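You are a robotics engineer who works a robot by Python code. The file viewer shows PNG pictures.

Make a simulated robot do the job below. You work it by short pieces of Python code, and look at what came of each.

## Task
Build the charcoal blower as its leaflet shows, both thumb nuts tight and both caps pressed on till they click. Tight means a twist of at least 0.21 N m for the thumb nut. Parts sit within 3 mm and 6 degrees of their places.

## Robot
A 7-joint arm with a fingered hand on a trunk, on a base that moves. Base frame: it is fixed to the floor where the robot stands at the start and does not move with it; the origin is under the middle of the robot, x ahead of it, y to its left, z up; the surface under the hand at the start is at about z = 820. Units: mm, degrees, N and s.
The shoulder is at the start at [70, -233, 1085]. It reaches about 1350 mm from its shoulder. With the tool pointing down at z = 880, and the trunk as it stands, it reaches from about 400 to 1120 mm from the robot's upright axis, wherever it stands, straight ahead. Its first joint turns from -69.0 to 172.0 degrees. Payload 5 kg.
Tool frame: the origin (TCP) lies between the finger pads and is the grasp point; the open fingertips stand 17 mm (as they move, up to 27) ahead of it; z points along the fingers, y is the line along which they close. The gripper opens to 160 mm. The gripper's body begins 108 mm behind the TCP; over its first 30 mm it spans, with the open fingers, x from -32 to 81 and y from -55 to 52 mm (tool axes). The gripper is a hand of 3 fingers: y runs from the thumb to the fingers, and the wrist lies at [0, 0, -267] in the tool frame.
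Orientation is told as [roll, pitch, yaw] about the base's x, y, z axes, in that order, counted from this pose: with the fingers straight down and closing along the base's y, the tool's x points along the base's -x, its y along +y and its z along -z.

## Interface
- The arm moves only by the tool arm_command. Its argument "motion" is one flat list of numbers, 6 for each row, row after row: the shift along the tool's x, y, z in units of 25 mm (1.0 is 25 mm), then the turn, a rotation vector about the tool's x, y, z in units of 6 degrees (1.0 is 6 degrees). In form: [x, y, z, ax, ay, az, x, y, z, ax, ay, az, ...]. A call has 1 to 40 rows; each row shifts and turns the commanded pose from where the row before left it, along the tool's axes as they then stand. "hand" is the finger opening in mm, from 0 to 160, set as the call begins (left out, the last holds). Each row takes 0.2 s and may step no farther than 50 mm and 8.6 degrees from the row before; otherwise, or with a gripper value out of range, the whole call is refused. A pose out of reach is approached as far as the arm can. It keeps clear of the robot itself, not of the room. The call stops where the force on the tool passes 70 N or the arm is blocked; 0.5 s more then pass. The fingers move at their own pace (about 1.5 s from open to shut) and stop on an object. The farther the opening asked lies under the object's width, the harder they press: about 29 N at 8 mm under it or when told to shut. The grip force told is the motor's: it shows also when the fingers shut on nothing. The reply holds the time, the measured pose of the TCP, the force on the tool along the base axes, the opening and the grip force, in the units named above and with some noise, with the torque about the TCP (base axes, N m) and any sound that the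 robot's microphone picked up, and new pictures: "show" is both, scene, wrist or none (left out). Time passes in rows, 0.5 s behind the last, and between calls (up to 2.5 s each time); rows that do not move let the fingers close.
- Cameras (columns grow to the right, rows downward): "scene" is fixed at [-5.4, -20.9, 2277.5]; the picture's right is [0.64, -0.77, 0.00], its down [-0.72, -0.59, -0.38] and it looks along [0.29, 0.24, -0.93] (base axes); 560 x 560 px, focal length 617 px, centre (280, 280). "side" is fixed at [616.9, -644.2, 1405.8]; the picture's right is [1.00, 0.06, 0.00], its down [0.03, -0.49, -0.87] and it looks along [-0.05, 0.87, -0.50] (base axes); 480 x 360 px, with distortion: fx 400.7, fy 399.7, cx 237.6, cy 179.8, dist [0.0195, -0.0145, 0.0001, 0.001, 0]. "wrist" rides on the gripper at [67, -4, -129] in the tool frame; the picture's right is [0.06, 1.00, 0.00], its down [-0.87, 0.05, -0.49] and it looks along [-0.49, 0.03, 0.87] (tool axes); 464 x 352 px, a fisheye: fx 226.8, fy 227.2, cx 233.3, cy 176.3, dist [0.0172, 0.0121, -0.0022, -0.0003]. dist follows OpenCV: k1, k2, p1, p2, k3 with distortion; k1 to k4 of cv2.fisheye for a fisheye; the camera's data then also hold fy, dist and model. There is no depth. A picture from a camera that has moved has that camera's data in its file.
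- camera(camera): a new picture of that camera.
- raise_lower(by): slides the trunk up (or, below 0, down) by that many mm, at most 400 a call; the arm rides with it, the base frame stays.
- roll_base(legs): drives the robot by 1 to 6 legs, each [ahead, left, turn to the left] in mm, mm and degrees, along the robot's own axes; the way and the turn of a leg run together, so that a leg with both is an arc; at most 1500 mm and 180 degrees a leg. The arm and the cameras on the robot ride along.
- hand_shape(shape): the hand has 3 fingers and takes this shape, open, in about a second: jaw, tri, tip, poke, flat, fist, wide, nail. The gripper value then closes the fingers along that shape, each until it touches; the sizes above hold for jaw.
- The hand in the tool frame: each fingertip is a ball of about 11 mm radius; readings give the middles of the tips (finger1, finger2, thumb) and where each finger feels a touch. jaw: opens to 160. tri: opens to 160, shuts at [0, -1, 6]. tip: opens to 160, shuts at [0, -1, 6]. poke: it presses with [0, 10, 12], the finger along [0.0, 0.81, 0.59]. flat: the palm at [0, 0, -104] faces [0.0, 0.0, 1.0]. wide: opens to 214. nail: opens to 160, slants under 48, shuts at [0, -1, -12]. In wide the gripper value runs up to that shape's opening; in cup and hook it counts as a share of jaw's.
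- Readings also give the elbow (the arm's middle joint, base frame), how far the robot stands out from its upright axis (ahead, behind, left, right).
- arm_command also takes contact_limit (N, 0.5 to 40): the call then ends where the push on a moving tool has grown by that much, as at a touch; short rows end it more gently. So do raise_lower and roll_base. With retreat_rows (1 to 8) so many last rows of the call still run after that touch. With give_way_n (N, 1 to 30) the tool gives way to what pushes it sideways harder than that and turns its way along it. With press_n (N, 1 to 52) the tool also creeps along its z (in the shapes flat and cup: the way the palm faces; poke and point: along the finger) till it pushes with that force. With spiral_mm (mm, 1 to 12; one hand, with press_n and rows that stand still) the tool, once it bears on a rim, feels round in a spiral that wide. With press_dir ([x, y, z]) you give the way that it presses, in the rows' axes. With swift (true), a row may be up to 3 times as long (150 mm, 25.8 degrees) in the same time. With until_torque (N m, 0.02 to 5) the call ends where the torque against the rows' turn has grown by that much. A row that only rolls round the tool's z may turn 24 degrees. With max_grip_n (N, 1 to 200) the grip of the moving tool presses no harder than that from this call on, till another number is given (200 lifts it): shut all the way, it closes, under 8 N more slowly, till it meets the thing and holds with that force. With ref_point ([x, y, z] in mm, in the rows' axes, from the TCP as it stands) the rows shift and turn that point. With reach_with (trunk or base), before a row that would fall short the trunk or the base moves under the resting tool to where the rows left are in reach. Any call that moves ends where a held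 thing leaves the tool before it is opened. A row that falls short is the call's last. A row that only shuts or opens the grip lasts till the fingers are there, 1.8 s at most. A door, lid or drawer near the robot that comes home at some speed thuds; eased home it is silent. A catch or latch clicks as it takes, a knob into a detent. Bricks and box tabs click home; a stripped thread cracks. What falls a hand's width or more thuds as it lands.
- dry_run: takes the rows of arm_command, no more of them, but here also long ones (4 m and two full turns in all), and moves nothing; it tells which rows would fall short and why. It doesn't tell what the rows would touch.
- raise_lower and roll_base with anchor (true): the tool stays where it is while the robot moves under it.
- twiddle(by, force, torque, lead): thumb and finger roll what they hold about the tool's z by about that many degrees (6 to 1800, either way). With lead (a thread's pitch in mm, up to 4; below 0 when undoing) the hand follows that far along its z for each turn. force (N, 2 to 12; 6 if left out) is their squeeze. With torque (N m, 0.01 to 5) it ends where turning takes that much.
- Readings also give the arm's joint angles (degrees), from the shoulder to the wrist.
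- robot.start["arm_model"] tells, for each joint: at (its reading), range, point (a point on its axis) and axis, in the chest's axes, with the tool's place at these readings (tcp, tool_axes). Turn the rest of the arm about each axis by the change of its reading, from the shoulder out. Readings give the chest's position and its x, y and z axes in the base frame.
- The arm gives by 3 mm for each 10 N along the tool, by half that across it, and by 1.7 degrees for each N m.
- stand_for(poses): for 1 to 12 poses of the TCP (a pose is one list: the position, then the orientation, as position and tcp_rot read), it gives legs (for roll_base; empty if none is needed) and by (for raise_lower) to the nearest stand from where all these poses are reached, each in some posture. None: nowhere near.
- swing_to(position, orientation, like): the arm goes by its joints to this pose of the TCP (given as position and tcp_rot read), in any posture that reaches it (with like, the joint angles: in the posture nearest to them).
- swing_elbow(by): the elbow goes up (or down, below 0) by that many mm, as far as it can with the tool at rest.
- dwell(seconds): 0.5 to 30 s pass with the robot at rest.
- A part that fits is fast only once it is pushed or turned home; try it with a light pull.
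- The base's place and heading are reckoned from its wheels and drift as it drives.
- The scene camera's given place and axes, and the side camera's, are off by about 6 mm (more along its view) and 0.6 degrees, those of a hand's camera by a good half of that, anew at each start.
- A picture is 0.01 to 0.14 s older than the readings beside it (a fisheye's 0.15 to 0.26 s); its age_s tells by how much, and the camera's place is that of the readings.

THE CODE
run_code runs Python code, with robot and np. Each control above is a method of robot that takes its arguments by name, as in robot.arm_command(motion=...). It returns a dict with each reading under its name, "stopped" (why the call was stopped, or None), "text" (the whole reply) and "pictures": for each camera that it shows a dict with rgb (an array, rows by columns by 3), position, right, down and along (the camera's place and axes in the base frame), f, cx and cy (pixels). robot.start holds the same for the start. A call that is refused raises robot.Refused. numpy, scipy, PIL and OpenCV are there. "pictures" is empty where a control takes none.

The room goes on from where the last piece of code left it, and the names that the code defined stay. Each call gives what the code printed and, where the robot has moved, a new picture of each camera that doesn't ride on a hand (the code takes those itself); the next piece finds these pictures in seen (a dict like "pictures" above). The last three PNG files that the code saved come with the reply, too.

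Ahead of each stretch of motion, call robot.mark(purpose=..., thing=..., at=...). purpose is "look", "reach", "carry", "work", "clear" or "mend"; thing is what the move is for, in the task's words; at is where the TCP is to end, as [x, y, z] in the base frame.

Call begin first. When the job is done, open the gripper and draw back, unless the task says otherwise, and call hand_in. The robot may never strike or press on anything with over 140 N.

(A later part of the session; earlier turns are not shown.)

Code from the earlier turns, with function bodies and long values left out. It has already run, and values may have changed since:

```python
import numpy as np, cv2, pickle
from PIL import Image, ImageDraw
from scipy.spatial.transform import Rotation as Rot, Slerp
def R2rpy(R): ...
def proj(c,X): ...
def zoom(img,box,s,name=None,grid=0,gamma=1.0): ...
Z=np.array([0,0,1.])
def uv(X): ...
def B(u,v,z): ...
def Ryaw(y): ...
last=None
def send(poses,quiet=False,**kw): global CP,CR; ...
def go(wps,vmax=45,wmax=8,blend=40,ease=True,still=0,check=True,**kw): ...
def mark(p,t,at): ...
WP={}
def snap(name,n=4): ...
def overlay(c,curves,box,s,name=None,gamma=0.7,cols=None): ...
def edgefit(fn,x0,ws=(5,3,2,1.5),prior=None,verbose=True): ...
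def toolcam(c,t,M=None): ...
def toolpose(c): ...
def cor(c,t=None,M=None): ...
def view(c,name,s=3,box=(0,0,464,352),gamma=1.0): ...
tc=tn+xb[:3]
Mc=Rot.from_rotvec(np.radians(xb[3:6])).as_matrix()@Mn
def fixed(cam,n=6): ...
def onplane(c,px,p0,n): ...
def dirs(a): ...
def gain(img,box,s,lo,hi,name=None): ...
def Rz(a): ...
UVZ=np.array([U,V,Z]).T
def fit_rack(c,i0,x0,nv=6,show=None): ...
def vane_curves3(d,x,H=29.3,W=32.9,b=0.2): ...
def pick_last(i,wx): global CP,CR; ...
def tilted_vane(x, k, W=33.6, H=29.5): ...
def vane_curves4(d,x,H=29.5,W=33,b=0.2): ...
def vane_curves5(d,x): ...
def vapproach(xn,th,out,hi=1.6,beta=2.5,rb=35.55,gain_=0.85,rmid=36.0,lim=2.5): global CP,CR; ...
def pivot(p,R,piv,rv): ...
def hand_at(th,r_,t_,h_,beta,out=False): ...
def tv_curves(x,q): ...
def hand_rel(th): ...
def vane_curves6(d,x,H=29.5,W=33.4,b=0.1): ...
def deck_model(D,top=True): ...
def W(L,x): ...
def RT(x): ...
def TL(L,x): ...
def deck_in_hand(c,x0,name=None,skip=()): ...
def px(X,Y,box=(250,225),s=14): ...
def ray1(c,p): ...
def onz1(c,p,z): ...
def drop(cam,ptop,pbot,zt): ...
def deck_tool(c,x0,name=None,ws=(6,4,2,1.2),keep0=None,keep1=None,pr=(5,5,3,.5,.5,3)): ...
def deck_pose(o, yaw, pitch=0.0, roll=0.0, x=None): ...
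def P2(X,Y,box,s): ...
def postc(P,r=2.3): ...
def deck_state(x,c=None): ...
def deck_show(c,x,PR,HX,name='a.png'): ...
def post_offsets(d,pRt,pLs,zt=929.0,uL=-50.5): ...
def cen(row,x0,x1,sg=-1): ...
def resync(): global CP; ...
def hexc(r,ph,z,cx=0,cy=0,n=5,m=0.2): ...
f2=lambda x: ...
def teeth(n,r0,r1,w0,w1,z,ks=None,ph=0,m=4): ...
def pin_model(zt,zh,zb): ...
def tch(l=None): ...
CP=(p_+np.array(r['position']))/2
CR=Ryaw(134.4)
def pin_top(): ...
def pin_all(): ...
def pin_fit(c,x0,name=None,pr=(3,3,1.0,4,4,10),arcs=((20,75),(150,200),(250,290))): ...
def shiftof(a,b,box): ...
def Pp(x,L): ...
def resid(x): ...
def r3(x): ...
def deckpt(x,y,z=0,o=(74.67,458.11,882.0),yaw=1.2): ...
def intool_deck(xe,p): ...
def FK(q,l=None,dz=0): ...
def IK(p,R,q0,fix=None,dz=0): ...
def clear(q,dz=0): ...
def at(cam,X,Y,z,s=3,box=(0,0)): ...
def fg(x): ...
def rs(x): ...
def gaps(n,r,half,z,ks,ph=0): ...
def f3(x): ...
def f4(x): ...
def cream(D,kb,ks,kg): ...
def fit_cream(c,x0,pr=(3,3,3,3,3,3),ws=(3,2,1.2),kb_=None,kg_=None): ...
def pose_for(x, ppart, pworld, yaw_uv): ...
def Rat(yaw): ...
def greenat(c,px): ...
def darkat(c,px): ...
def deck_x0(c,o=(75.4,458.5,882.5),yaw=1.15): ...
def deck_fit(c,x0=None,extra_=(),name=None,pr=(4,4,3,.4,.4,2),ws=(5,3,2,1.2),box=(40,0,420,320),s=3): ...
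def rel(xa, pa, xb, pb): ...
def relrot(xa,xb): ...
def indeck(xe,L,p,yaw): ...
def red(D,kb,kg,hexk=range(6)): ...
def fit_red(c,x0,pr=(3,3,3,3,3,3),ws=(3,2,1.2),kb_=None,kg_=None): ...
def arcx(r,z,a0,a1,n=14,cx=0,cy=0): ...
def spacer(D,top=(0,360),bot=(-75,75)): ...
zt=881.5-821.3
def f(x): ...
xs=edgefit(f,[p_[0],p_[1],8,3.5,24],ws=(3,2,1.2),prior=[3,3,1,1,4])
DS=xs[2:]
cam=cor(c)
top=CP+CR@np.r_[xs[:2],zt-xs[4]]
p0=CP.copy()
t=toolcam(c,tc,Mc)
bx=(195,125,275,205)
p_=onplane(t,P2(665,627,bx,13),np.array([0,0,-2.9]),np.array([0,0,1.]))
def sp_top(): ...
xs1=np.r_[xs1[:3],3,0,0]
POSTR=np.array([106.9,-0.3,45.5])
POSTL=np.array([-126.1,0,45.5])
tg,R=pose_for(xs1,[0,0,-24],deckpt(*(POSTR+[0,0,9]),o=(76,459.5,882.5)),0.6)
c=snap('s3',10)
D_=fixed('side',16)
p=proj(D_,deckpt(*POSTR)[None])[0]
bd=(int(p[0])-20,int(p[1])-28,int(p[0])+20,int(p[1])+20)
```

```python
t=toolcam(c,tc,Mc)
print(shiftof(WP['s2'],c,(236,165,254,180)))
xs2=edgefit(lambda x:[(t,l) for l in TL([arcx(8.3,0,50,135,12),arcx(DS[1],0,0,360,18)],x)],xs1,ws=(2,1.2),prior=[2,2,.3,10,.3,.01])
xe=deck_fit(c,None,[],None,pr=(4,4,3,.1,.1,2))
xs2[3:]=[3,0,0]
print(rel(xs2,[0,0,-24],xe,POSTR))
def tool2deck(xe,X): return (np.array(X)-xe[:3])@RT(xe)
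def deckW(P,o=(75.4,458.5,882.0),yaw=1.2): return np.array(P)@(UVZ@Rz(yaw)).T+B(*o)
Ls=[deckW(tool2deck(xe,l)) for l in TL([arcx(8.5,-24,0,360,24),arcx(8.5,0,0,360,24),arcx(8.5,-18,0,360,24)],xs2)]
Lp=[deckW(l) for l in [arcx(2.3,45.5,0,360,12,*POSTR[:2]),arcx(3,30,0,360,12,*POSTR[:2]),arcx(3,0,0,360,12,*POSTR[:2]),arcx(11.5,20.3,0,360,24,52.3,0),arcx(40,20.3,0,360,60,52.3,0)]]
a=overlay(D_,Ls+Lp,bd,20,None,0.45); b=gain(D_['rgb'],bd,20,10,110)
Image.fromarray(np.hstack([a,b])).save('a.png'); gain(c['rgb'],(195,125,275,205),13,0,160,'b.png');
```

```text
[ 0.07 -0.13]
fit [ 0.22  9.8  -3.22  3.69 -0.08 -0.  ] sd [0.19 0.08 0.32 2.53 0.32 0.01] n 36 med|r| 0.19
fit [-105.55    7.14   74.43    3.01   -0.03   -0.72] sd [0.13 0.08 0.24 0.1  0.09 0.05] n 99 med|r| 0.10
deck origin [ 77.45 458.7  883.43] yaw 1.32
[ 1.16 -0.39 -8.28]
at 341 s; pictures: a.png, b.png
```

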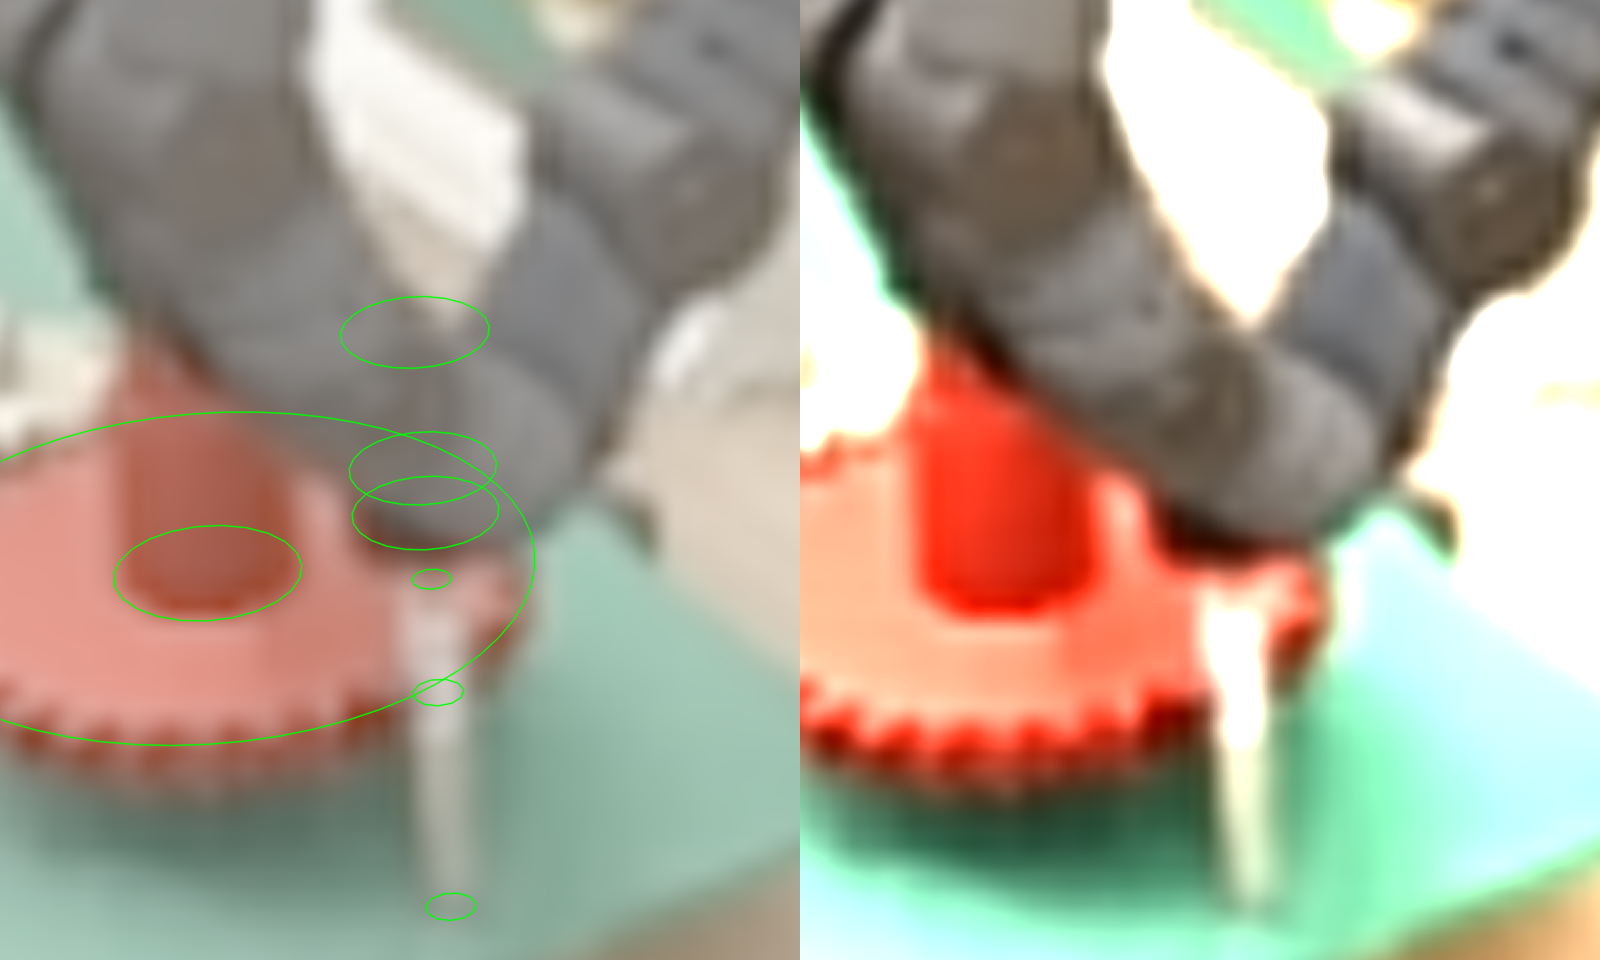

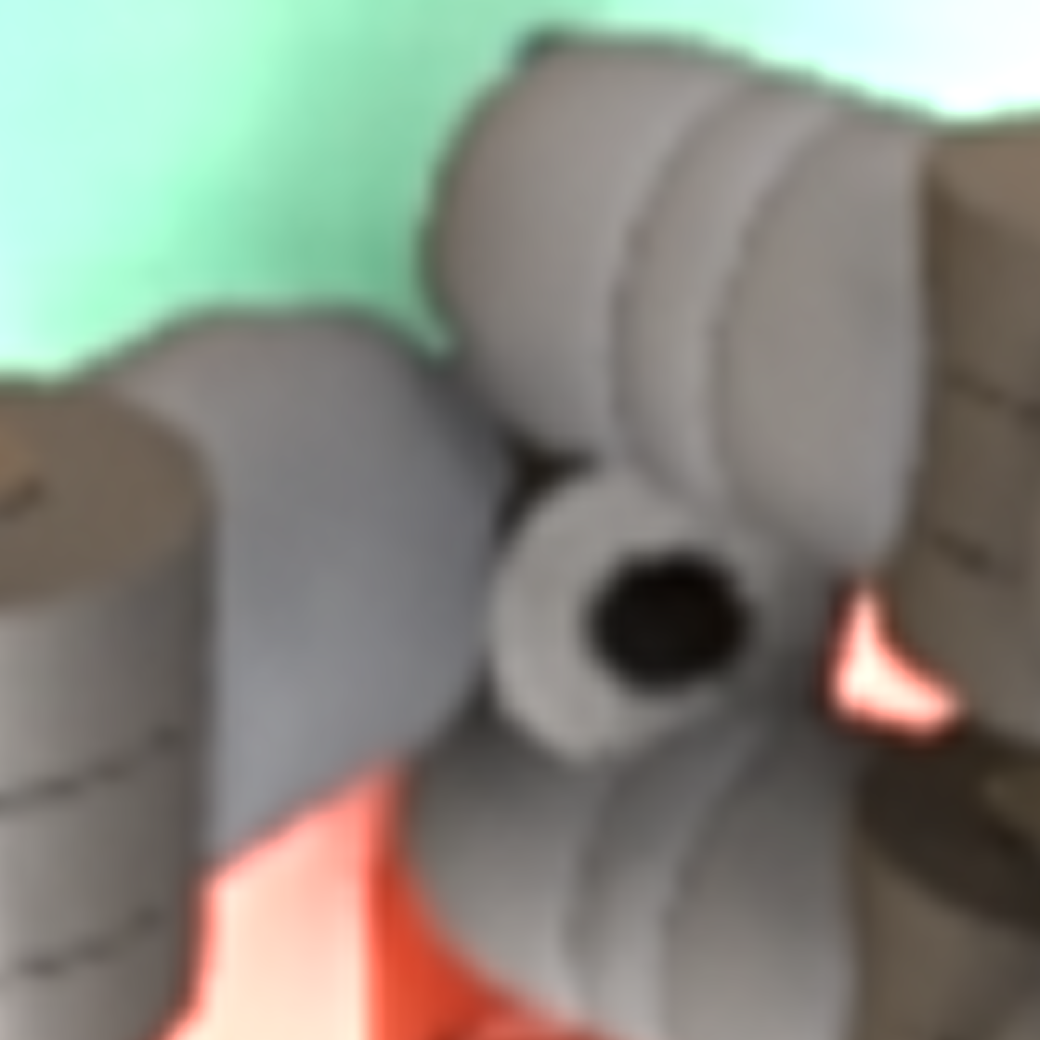

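```python
mark('work','spacer',CP-Z*35)
p0=CP.copy(); e,n=dirs(1.2); o=e*0.8-n*0.2
ds=[3,6,8,9.5,11,13,17,22,27,32,35]
r=send([(p0+o-Z*d,CR) for d in ds],contact_limit=2.5); tch()
if r['stopped']: resync()
c=snap('s4',10); print(uv(CP),p0[2]-CP[2]); gain(c['rgb'],(195,125,275,205),13,0,200,'b.png');
```

```text
t=342.1 uv=[182.15 471.67 949.1 ] rot=[3.0, -0.2, 129.8] F=[-0.3, 0.1, 0.7] T=[-0.03, 0.03, -0.01] w=0.7 g=7.9 stop=stopped in row 4: the force on the tool changed by as much as was asked; the commanded pose now lies on the row's line, as far along as the tool got
   tips [[15.2, 5.5, 4.8], [-15.0, 7.3, 4.7], [-0.3, -8.6, 3.3]] J [110.8, 57.6, -124.6, 126.9, -71.7, 1.3, -31.3] ['touch: [[8.5, 8.4, 3.3], [-9.2, 10.4, 1.9], [0.2, 1.2, 2.3]]', "joints allow a turn about the tool's z of: [200.0, -140.0]", "stopped in row 4: the force on the tool changed by as much as was asked; the commanded pose now lies on the row's line, as far along as the tool got"]
   meas-cmd [-1.53  1.02 26.71] [ 0.15  0.13 -0.23]
 | at [8.5, 8.4, 3.3] d[-6.7, 2.9, -1.5] r7.5 el-12 | at [-9.2, 10.4, 1.9] d[5.8, 3.1, -2.8] r7.1 el-23 | at [0.2, 1.2, 2.3] d[0.5, 9.8, -1.0] r9.9 el-6
[183.68 470.64 949.61] 7.775442884453469
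at 342 s; pictures: scene, side, b.png
```

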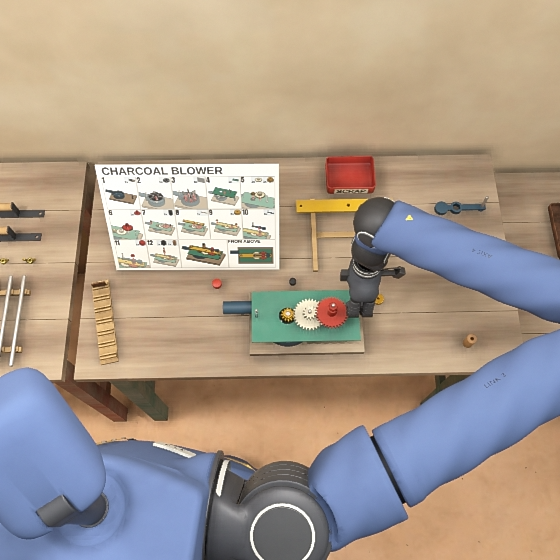

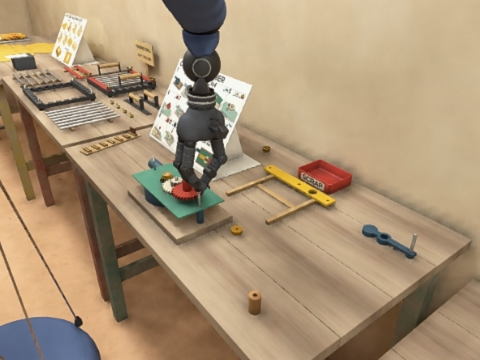

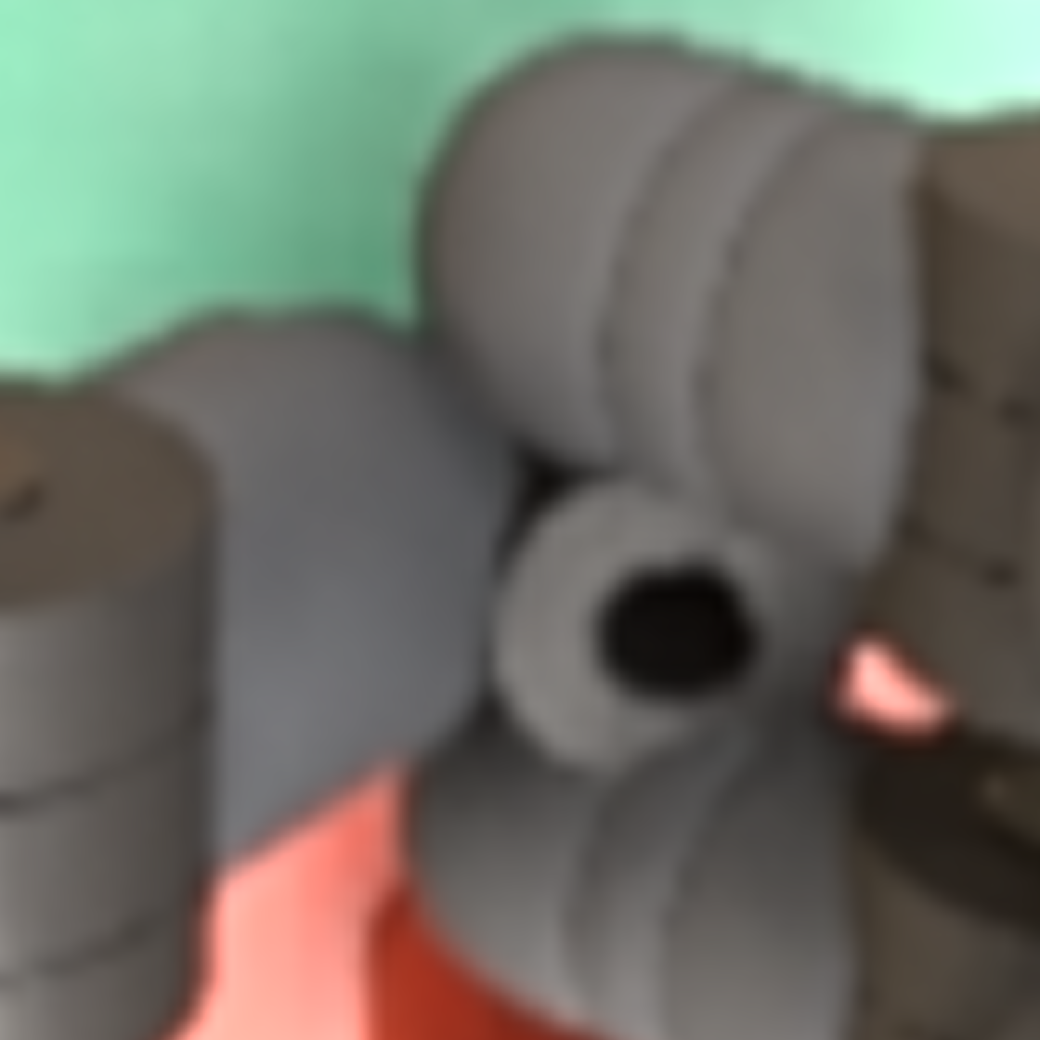

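```python
t=toolcam(c,tc,Mc)
xs3=edgefit(lambda x:[(t,l) for l in TL([arcx(8.3,0,50,135,12),arcx(DS[1],0,0,360,18)],x)],xs2+[0,0,-.7,0,0,0],ws=(2,1.2),prior=[2,2,.3,10,.3,.01])
xe=deck_fit(c,None,[],None,pr=(4,4,3,.1,.1,2))
xs3[3:]=[3,0,0]
print(rel(xs3,[0,0,-24],xe,POSTR))
D_=fixed('side',16)
Ls=[deckW(tool2deck(xe,l)) for l in TL([arcx(8.5,-24,0,360,24)],xs3)]
a=overlay(D_,Ls+Lp[:3],bd,20,None,0.45); b=gain(D_['rgb'],bd,20,10,150)
Image.fromarray(np.hstack([a,b])).save('a.png')
# posts relative to the deck, from earlier pictures
for nm,which,zz in (('e2','R',45.5),('r5','R',45.5),('r6','R',45.5),('r3','R',45.5),('n16','L',45.5),('n14','L',45.5),('g5','L',45.5)):
    w_=WP[nm]; tt_=toolcam(w_,tc,Mc)
    import io,contextlib
    with contextlib.redirect_stdout(io.StringIO()): x_=deck_fit(w_,None,[],None,pr=(4,4,3,.1,.1,2))
    P0=POSTR if which=='R' else POSTL
    p=proj(tt_,TL([P0[None]],x_)[0])[0]; im=np.asarray(w_['rgb'],float).min(2); x0_,y0_=int(round(p[0])),int(round(p[1]))
    sub=im[max(y0_-3,0):y0_+4,x0_-4:x0_+5]; wv=np.maximum(sub-0.8*sub.max(),0); ys,xs_=np.mgrid[max(y0_-3,0):y0_+4,x0_-4:x0_+5]
    q=np.array([(wv*xs_).sum(),(wv*ys).sum()])/wv.sum()
    X=onplane(tt_,q,TL([P0[None]],x_)[0][0],RT(x_)[:,2]); print(nm,which,tool2deck(x_,X),'cam',tool2deck(x_,tc))
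```

```text
fit [ 0.1  10.11 -4.03  2.25 -0.08 -0.  ] sd [0.19 0.07 0.32 2.58 0.31 0.01] n 36 med|r| 0.16
fit [-106.3     7.16   67.72    3.02   -0.04   -0.73] sd [0.13 0.08 0.23 0.1  0.09 0.05] n 102 med|r| 0.10
deck origin [ 77.5  458.84 882.36] yaw 1.33
[ 0.55  0.23 -2.41]
e2 R [106.93  -0.17  45.5 ] cam [ 64.71  -4.63 224.5 ]
r5 R [107.46  -0.88  45.5 ] cam [117.42 -13.03 168.25]
r6 R [107.54  -0.5   45.5 ] cam [117.23  -0.72 232.28]
r3 R [107.3   -0.95  45.5 ] cam [116.51 -14.9  235.17]
n16 L [-125.01   -0.73   45.5 ] cam [ 12.15   8.21 134.07]
n14 L [-125.25   -0.74   45.5 ] cam [ 10.01   7.43 162.97]
g5 L [-124.77   -0.93   45.5 ] cam [ 63.32   0.19 172.92]
at 342 s; pictures: a.png
```

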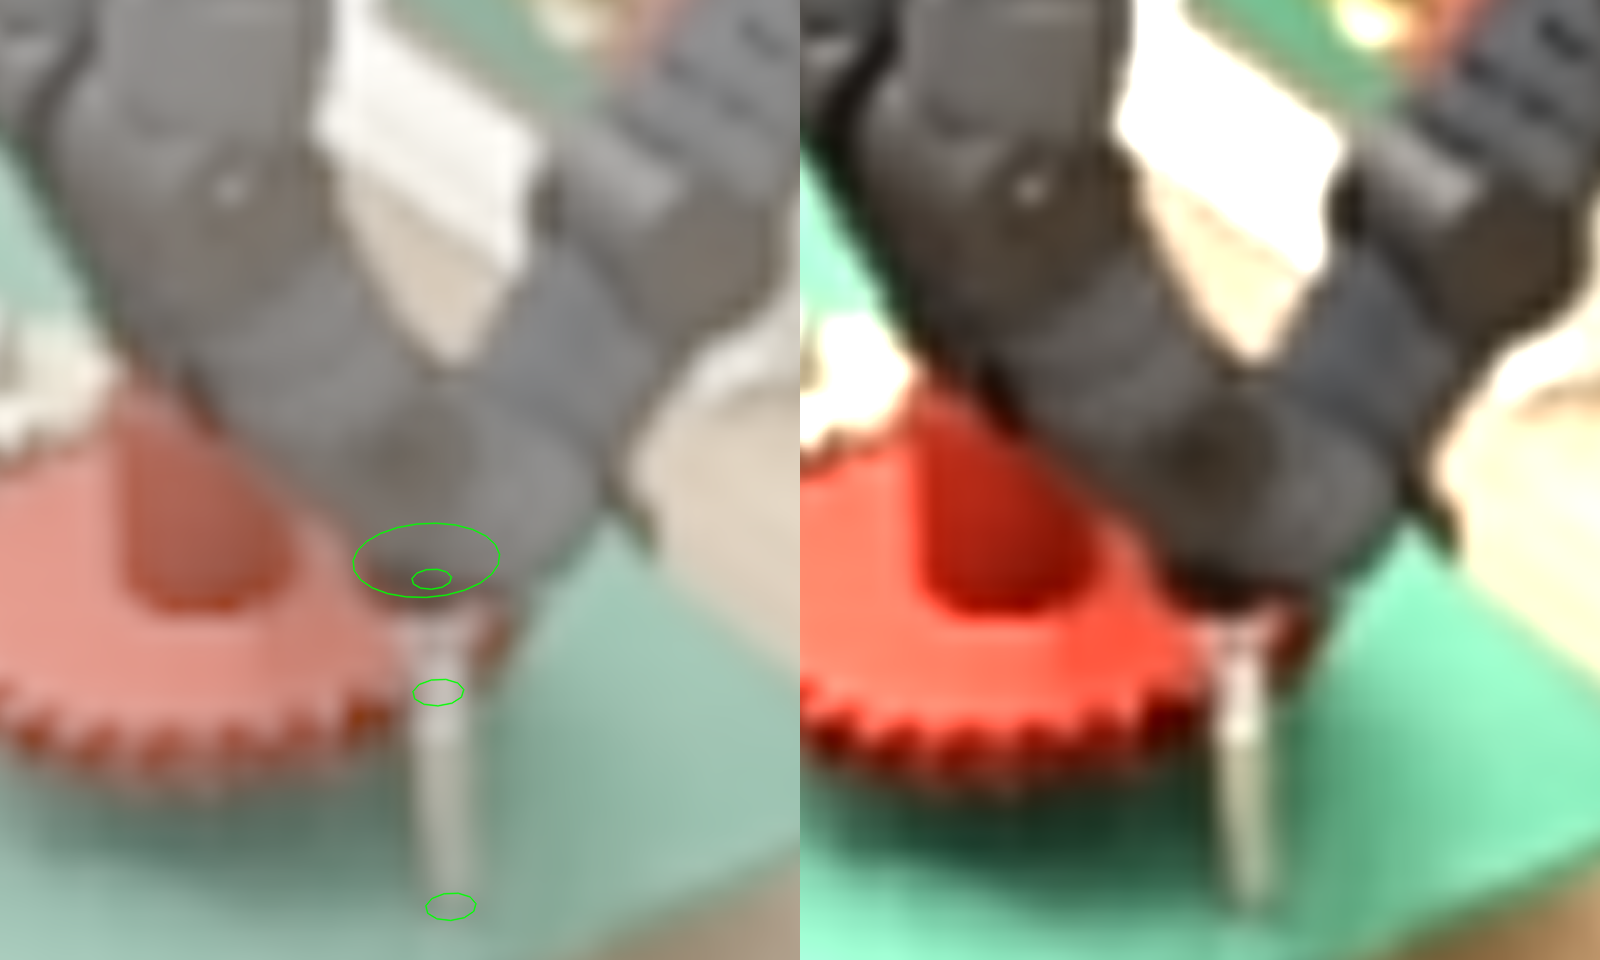

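```python
POSTR=np.array([107.4,-0.7,45.5]); POSTL=np.array([-125.1,-0.75,45.5])
p0=CP.copy(); o=e*1.4+n*0.3
ps=[(p0+o*0.7+Z*0.5,CR),(p0+o+Z*0.3,CR)]+[(p0+o-Z*d,CR) for d in (1,2.2,3.5,5.5,9,14,19,24,27.5)]
r=send(ps,contact_limit=3); tch()
if r['stopped']: resync()
c=snap('s5',10); print(uv(CP),p0[2]-CP[2]); gain(c['rgb'],(195,125,275,205),13,0,200,'b.png');
xe=deck_fit(c,None,[],None,pr=(4,4,3,.1,.1,2)); print(rel(xs3,[0,0,-24],xe,POSTR))
```

```text
t=344.7 uv=[182.75 470.66 923.5 ] rot=[3.1, 0.0, 129.9] F=[0.8, 0.3, -1.2] T=[-0.03, 0.01, 0.0] w=0.0 g=5.7 stop=None
   tips [[14.5, 5.9, 5.3], [-14.9, 7.6, 6.5], [-0.5, -8.1, 4.2]] J [108.0, 57.3, -125.0, 125.8, -70.1, -1.1, -32.2] ['touch: [[8.3, 7.7, 4.3], [-9.1, 10.9, 1.9], [0.0, 1.0, 3.7]]', "joints allow a turn about the tool's z of: [200.0, -140.0]"]
   meas-cmd [-2.33 -0.32  1.39] [-0.06  0.08 -0.13]
 | at [8.3, 7.7, 4.3] d[-6.2, 1.8, -1.0] r6.5 el-9 | at [-9.1, 10.9, 1.9] d[5.8, 3.3, -4.6] r8.1 el-35 | at [0.0, 1.0, 3.7] d[0.5, 9.1, -0.5] r9.1 el-3
[185.07 470.97 922.11] 27.5
fit [-107.72    8.66   43.13    3.01   -0.04   -0.67] sd [0.13 0.08 0.18 0.1  0.09 0.05] n 94 med|r| 0.09
deck origin [ 77.48 458.94 879.49] yaw 1.26
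[-0.39 -0.47 22.22]
at 345 s; pictures: scene, side, b.png
```

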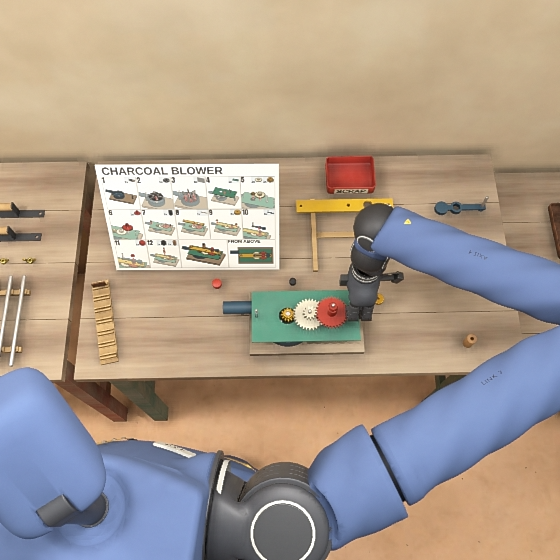

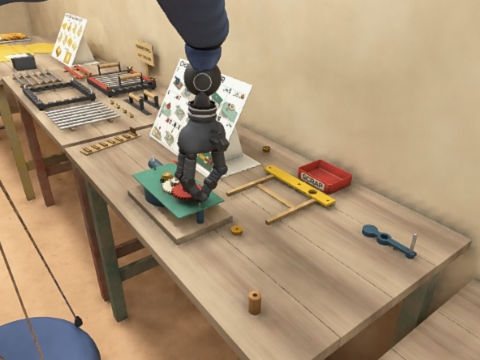

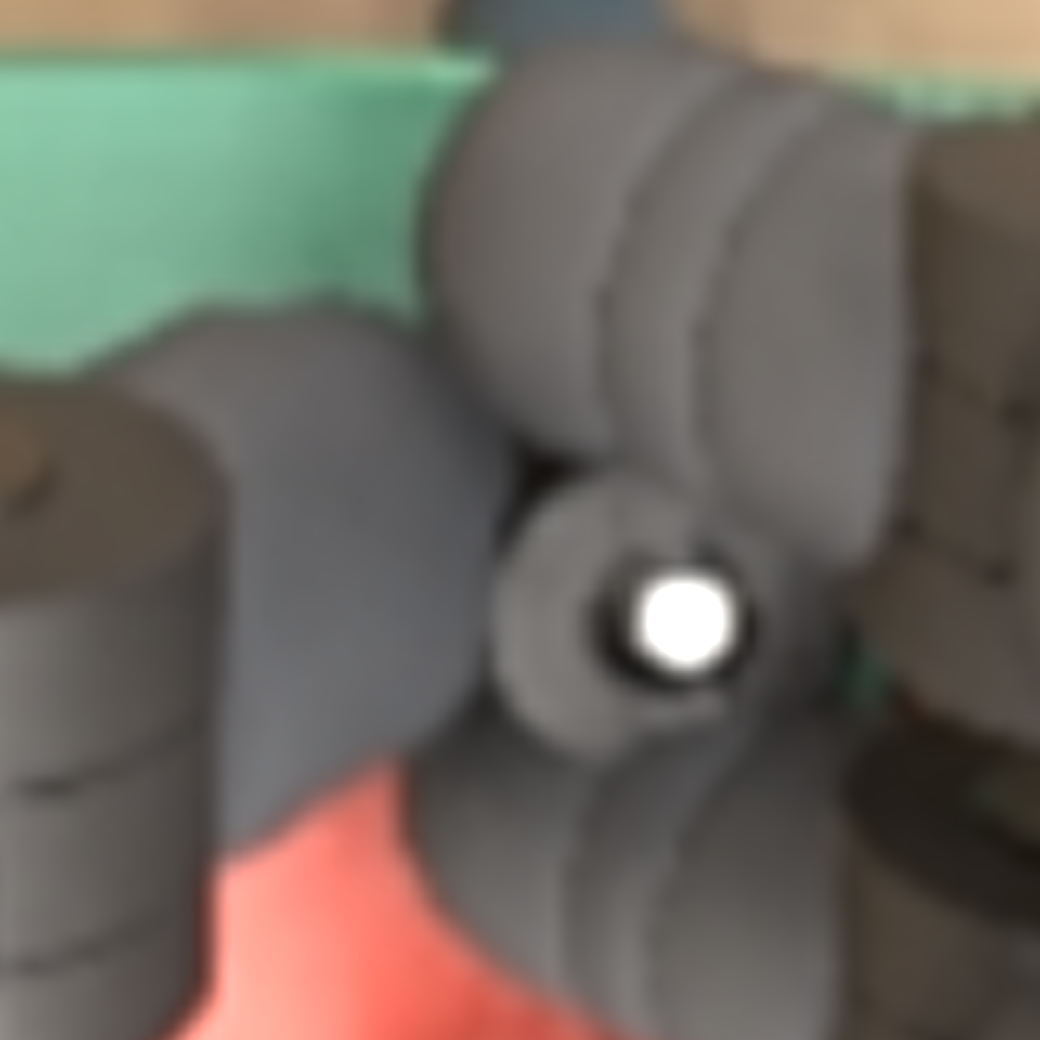

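```python
mark('clear','spacer',CP+Z*60)
r=send([(CP,CR)]*2,hand=26); tch()
c=snap('s6',6); gain(c['rgb'],(175,105,295,205),10,0,200,'b.png');
xe=deck_fit(c,None,[],None,pr=(4,4,3,.1,.1,2))
```

```text
t=346.1 uv=[183.9  470.49 923.2 ] rot=[3.0, 0.0, 129.9] F=[0.6, 0.0, -0.2] T=[-0.01, 0.02, 0.01] w=25.9 g=0.0 stop=None
   tips [[14.9, 24.1, 6.4], [-15.0, 24.3, 7.3], [0.0, -24.4, 4.7]] J [107.9, 57.3, -125.0, 125.8, -70.1, -1.1, -32.2] ['mean force: [0.96, 0.58, -0.02]', "joints allow a turn about the tool's z of: [200.0, -140.0]"]
   meas-cmd [-1.17 -0.49  1.09] [-0.   -0.   -0.13]
no touch
fit [-107.1     9.03   40.05    3.03   -0.06   -0.67] sd [0.12 0.07 0.15 0.1  0.08 0.05] n 105 med|r| 0.09
deck origin [ 78.1  458.74 882.59] yaw 1.27
at 346 s; pictures: scene, side, b.png
```

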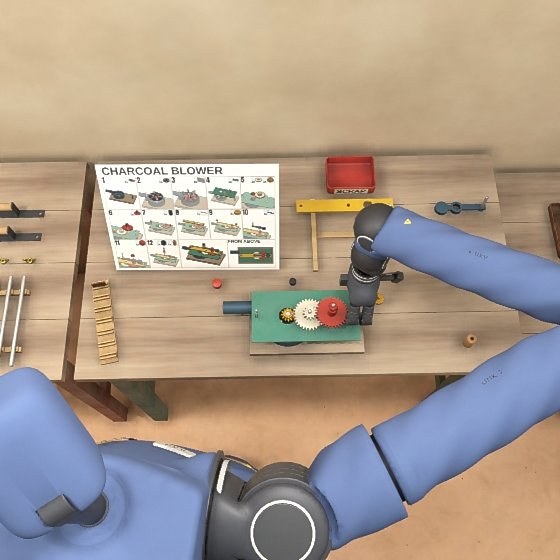

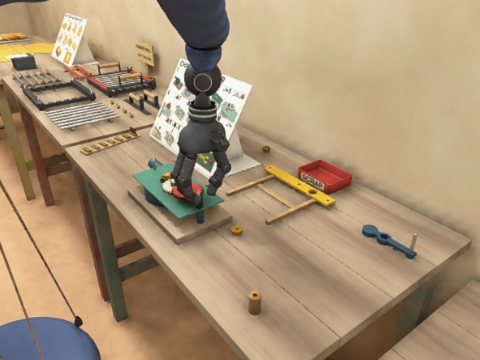

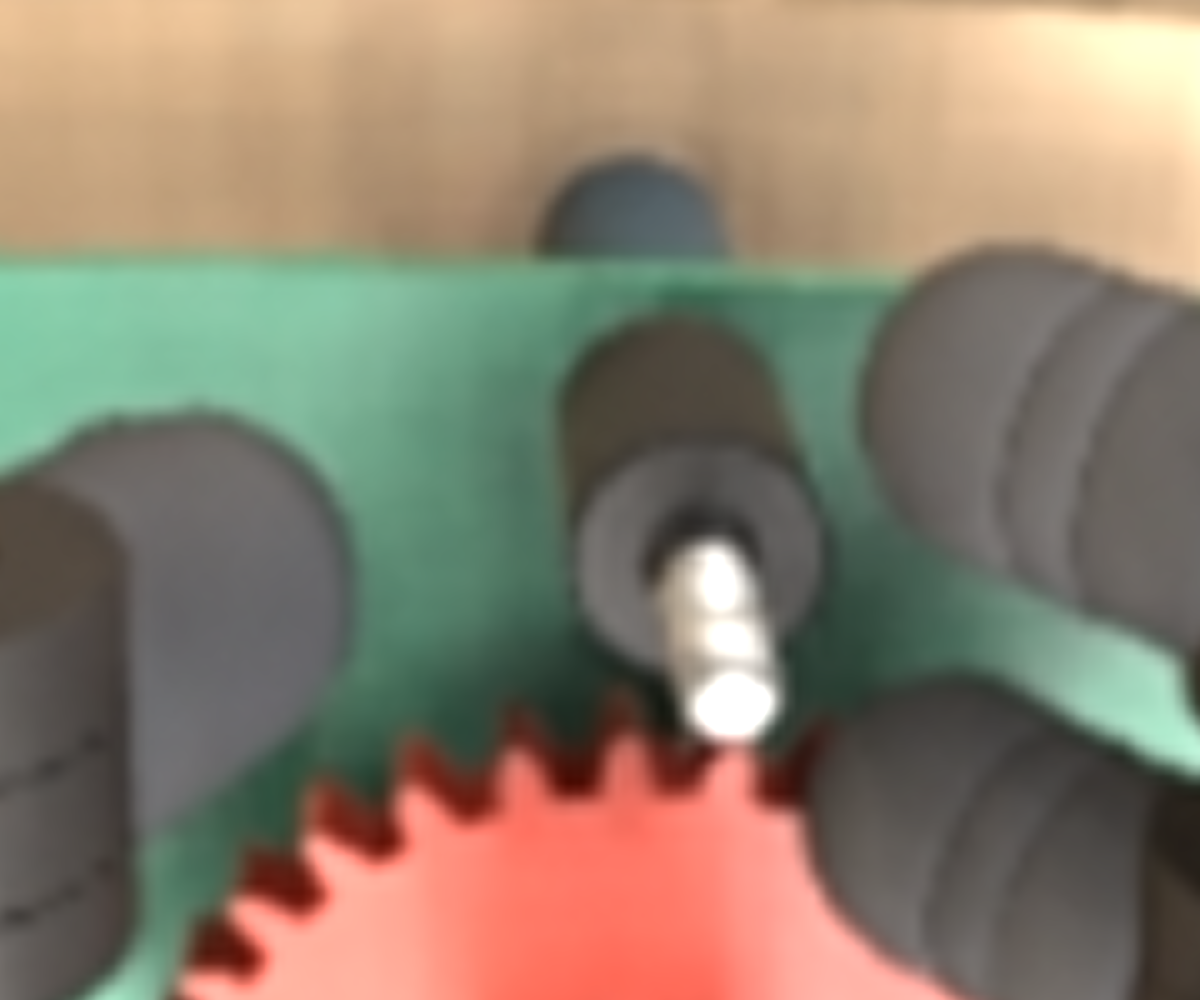

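```python
t=toolcam(c,tc,Mc)
xsp=edgefit(lambda x:[(t,l) for l in TL([arcx(8.5,x[2],-130,130,24,x[0],x[1]),arcx(8.5,0,-70,70,12,x[0],x[1])],xe)],[107.4,-0.7,24.5],ws=(3,2,1.2),prior=[2,2,3])
q=np.array(last['joint angles'])
for p in (B(150,620,985),B(100,850,935),B(-200,875,915),B(-389.5,888.5,845)):
    q,e_=IK(p,Ryaw(40),q); o,P=clear(q); print(uv(p),np.round(q),round(e_,1),o,'elbow',np.round(uv(P[3])),'w5',np.round(uv(P[4])))
R=Ryaw(39.4); tg=B(-386.3,887.5,884)
mark('reach','spacer',B(-386.3,888.5,845))
r=go([(CP+Z*45,CR),(B(160,620,985),Ryaw(105)),(B(115,850,935),Ryaw(52)),(B(0,875,918),R),(B(-350,884,905),R),(tg,R)],vmax=47,blend=55,still=3,max_grip_n=3.5)
c=snap('s7',10); view(c,'a.png',3); print(uv(toolpose(c)[0]))
```

```text
fit [106.45  -0.66  25.44] sd [0.11 0.09 0.32] n 39 med|r| 0.23
[150. 620. 985.] [ 106.   48. -115.  110.  -74.    5.   54.] 0.0 [(330, np.float64(1.0)), (261, np.float64(1.0)), (230, np.float64(1.0))] elbow [ 448.  336. 1457.] w5 [ 145.  613. 1346.]
[100. 850. 935.] [  99.   25. -118.   71.  -70.   15.   39.] 0.0 [(238, np.float64(1.0)), (181, np.float64(1.0)), (151, np.float64(1.0))] elbow [ 281.  482. 1425.] w5 [  82.  834. 1293.]
[-200.  875.  915.] [  94.    1. -114.   59.  -72.   16.   52.] 0.0 [(213, np.float64(0.92)), (156, np.float64(1.0)), (129, np.float64(1.0))] elbow [  58.  551. 1390.] w5 [-215.  855. 1272.]
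[-389.5  888.5  845. ] [  89.  -23. -134.   33.  -61.   35.   59.] 1.5 [(132, np.float64(0.9)), (129, np.float64(0.49)), (134, np.float64(0.51))] elbow [-170.  522. 1333.] w5 [-414.  839. 1189.]
t=352.3 uv=[-384.99  889.13  883.  ] rot=[0.0, 0.0, 39.5] F=[-1.0, 0.2, 0.5] T=[-0.02, -0.03, 0.02] w=25.9 g=0.0 stop=None
   tips [[15.2, 24.2, 6.7], [-15.0, 24.3, 7.3], [0.0, -24.4, 4.7]] J [88.6, -19.8, -116.5, 32.3, -74.0, 20.7, 48.8] ['mean force: [-0.17, 0.3, -0.37]', "joints allow a turn about the tool's z of: [140.0, -250.0]"]
   meas-cmd [ 1.31  1.63 -1.  ] [0.  0.  0.1]
[-383.92  887.17  883.9 ]
at 352 s; pictures: scene, side, a.png
```

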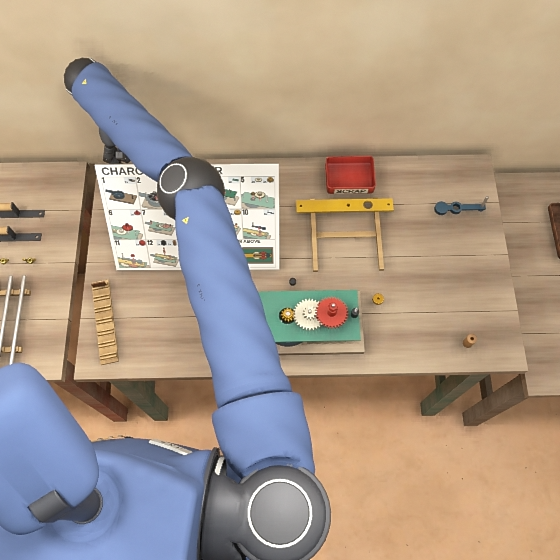

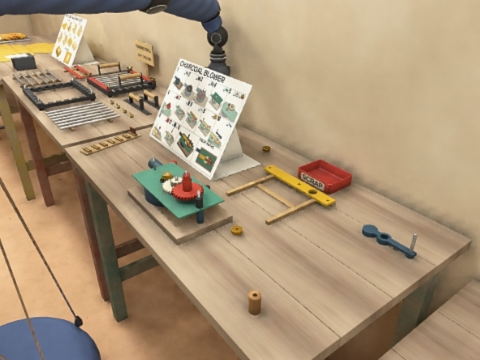

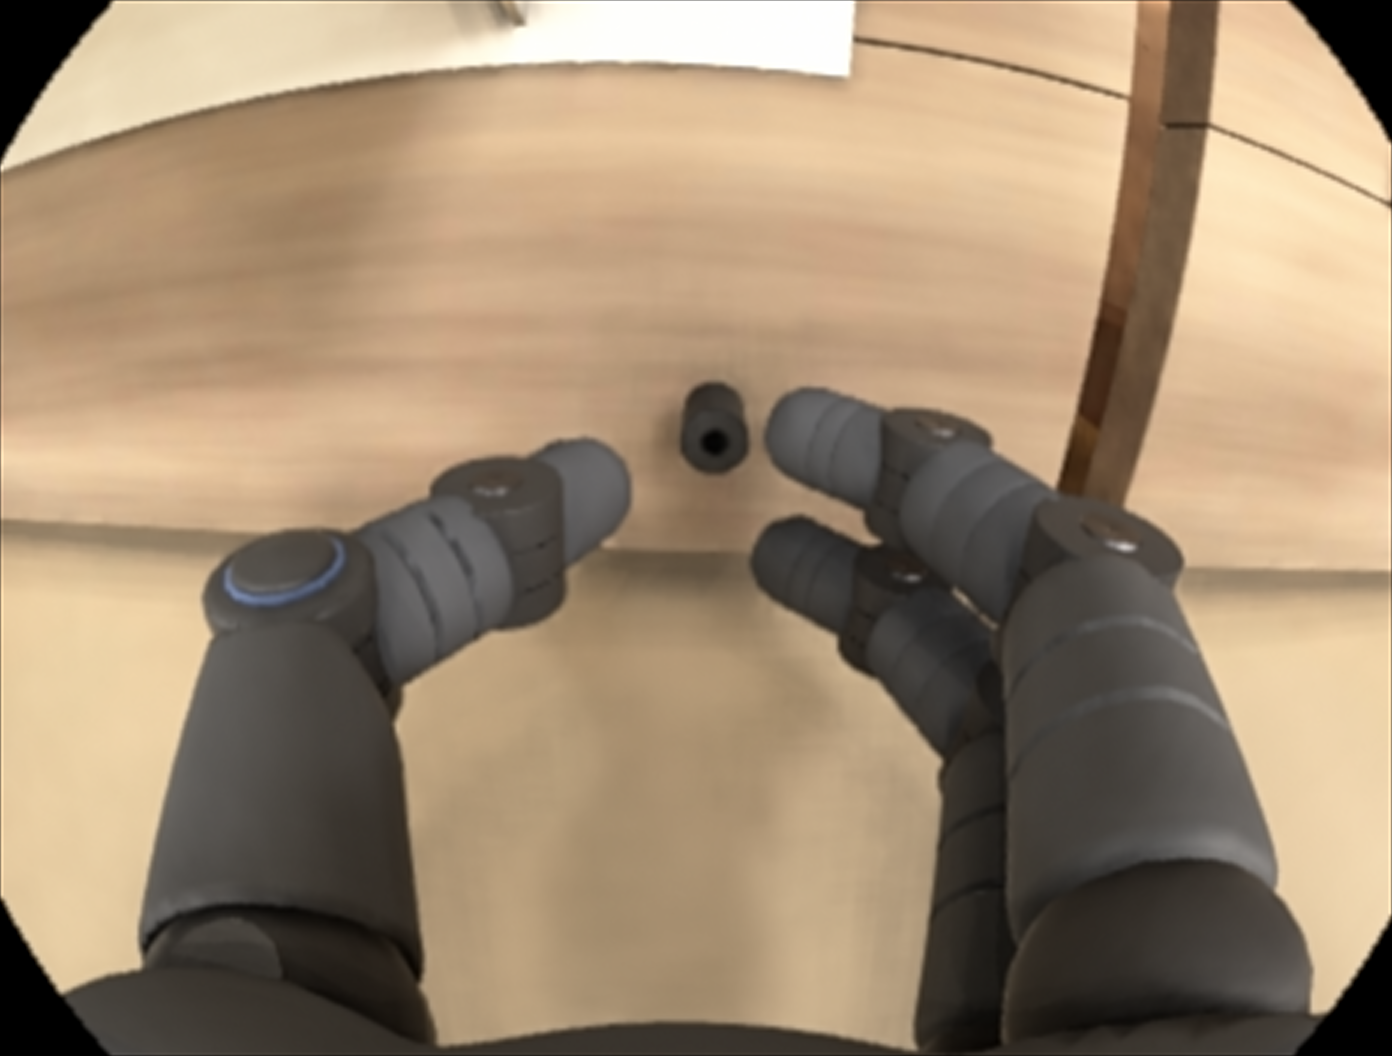

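```python
t=toolcam(c,tc,Mc); DS=np.array([8.6,3.07,25.0])
p_=onplane(t,P2(714,441,(0,0),3),np.array([0,0,37.5]),np.array([0,0,1.])); print(p_)
xs=edgefit(lambda x:[(t,l) for l in TL(spacer(DS),np.r_[x,0,0,0])],p_,ws=(3,2,1.2),prior=[3,3,1])
top=CP+CR@xs; print(uv(top))
R=Ryaw(39.4); R=Rot.from_rotvec(np.radians(-3)*R[:,0]).as_matrix()@R
tg=top-Z*7-R@np.array([0,4.0,5.3]); print(uv(tg))
mark('reach','spacer',tg)
r=go([(tg+Z*22,R),(tg,R)],vmax=14,wmax=3,blend=6,still=2,hand=20)
c=snap('s8',6); t=toolcam(c,tc,Mc); gain(c['rgb'],(195,125,275,205),13,0,160,'a.png')
xs=edgefit(lambda x:[(t,l) for l in TL(spacer(DS,top=(60,300),bot=(0,75)),np.r_[x,3,0,0])],[0,4.4,-1.7],ws=(3,2,1.2),prior=[3,3,1])
```

```text
[ 0.11  5.56 37.5 ]
fit [-0.88  5.78 38.91] sd [0.31 0.07 0.8 ] n 60 med|r| 0.11
[-392.08  888.39  845.09]
[-387.81  888.38  843.18]
t=353.9 uv=[-386.92  887.87  842.6 ] rot=[2.9, 0.3, 39.5] F=[0.2, 0.2, 0.3] T=[-0.03, 0.0, 0.0] w=19.3 g=0.1 stop=None
   tips [[14.6, 21.1, 5.6], [-14.8, 21.0, 6.3], [-0.1, -21.8, 4.3]] J [85.5, -19.1, -115.9, 31.2, -70.8, 20.2, 47.9] ['mean force: [0.0, 0.24, -0.13]', "joints allow a turn about the tool's z of: [150.0, -250.0]"]
   meas-cmd [ 0.89 -0.51 -0.58] [-0.27  0.17  0.1 ]
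fit [-0.82  4.46  0.09] sd [0.28 0.05 0.57] n 61 med|r| 0.21
at 354 s; pictures: scene, side, a.png
```

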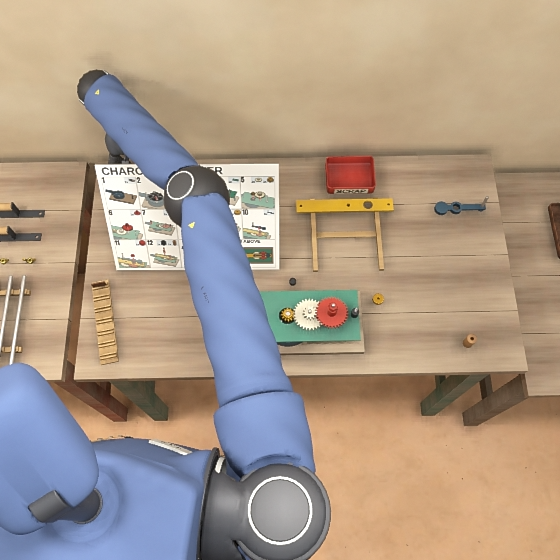

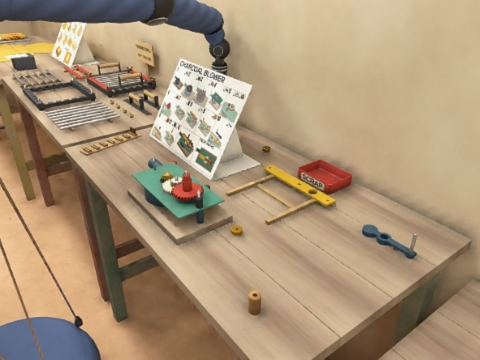

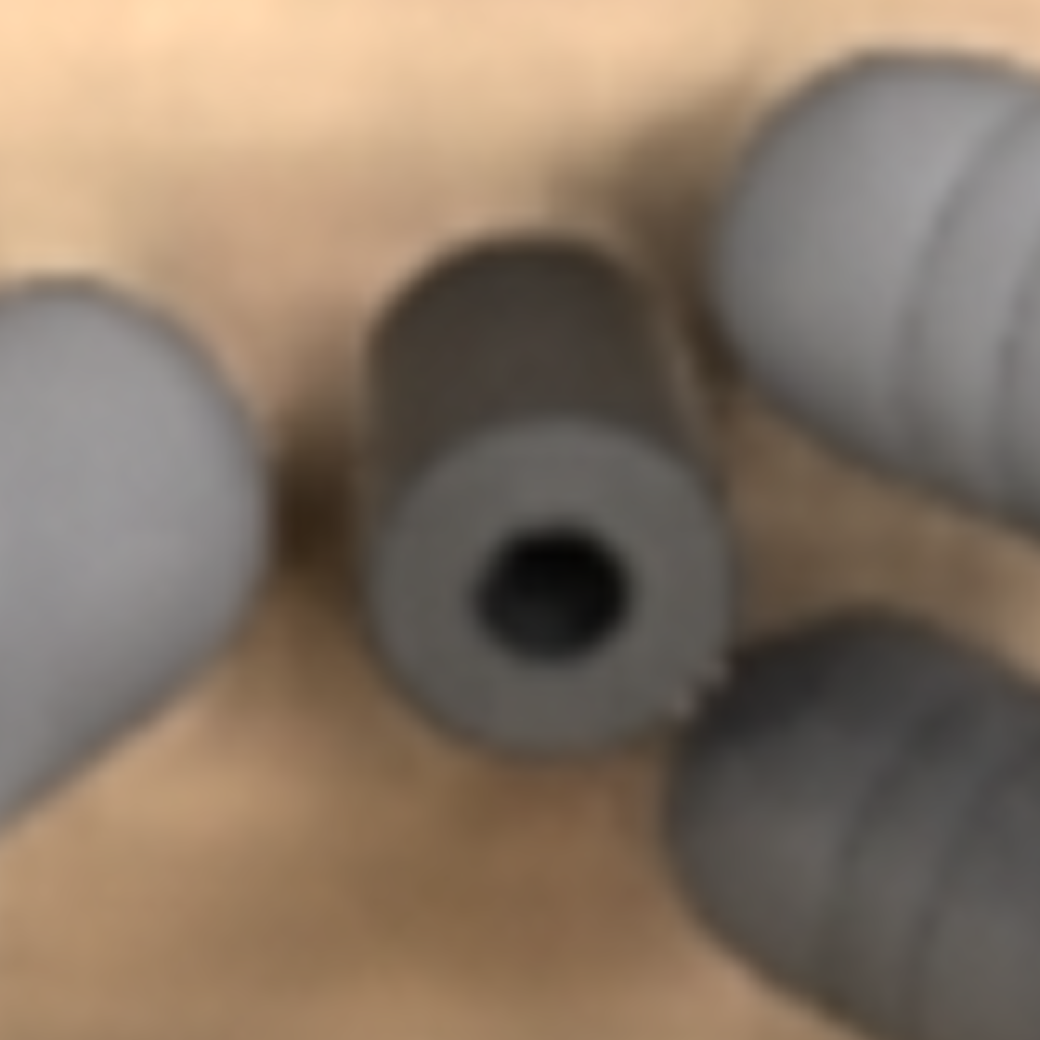

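```python
r=send([(CP,CR)]*2,hand=0,max_grip_n=3.5); tch()
mark('carry','spacer',B(-50,456,905))
p0=CP.copy(); r=send([(p0+Z*d,CR) for d in (2,7,15,23,26,26,26)]); tch()
c=snap('s9',10); gain(c['rgb'],(195,125,275,205),13,0,160,'a.png');
```

```text
t=355.1 uv=[-387.    887.93  842.7 ] rot=[2.9, 0.3, 39.5] F=[0.7, 0.1, 0.4] T=[-0.04, -0.01, 0.0] w=4.4 g=3.4 stop=None
   tips [[14.7, 12.4, 7.4], [-14.8, 15.3, 7.6], [-0.3, -12.8, 5.2]] J [85.5, -19.0, -115.9, 31.2, -70.8, 20.2, 47.9] ['mean force: [-0.05, -0.13, 0.27]', 'touch: [[6.7, 9.2, 6.2], [-7.8, 9.2, 5.9], [-1.0, -2.6, 5.1]]', "joints allow a turn about the tool's z of: [150.0, -250.0]"]
   meas-cmd [ 0.81 -0.45 -0.48] [-0.27  0.17  0.1 ]
 | at [6.7, 9.2, 6.2] d[-8.0, -3.2, -1.2] r8.7 el-8 | at [-7.8, 9.2, 5.9] d[7.0, -6.1, -1.7] r9.4 el-10 | at [-1.0, -2.6, 5.1] d[-0.7, 10.2, -0.1] r10.2 el-1
t=357.4 uv=[-387.66  888.86  868.7 ] rot=[2.9, 0.3, 39.5] F=[0.4, -0.1, -0.5] T=[0.01, -0.02, 0.01] w=3.4 g=3.3 stop=None
   tips [[14.7, 12.4, 7.4], [-14.8, 15.3, 7.6], [0.4, -13.5, 4.8]] J [87.3, -18.3, -114.4, 33.1, -72.1, 19.9, 48.4] ['mean force: [0.01, 0.13, -0.27]', 'touch: [[6.8, 9.2, 6.8], [-7.3, 9.5, 5.6], [-0.9, -4.8, 5.7]]', "joints allow a turn about the tool's z of: [140.0, -250.0]"]
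   meas-cmd [ 0.15  0.48 -0.48] [-0.27  0.17  0.1 ]
 | at [6.8, 9.2, 6.8] d[-7.9, -3.2, -0.6] r8.5 el-4 | at [-7.3, 9.5, 5.6] d[7.5, -5.8, -2.0] r9.7 el-12 | at [-0.9, -4.8, 5.7] d[-1.3, 8.7, 0.9] r8.8 el6
at 357 s; pictures: scene, side, a.png
```

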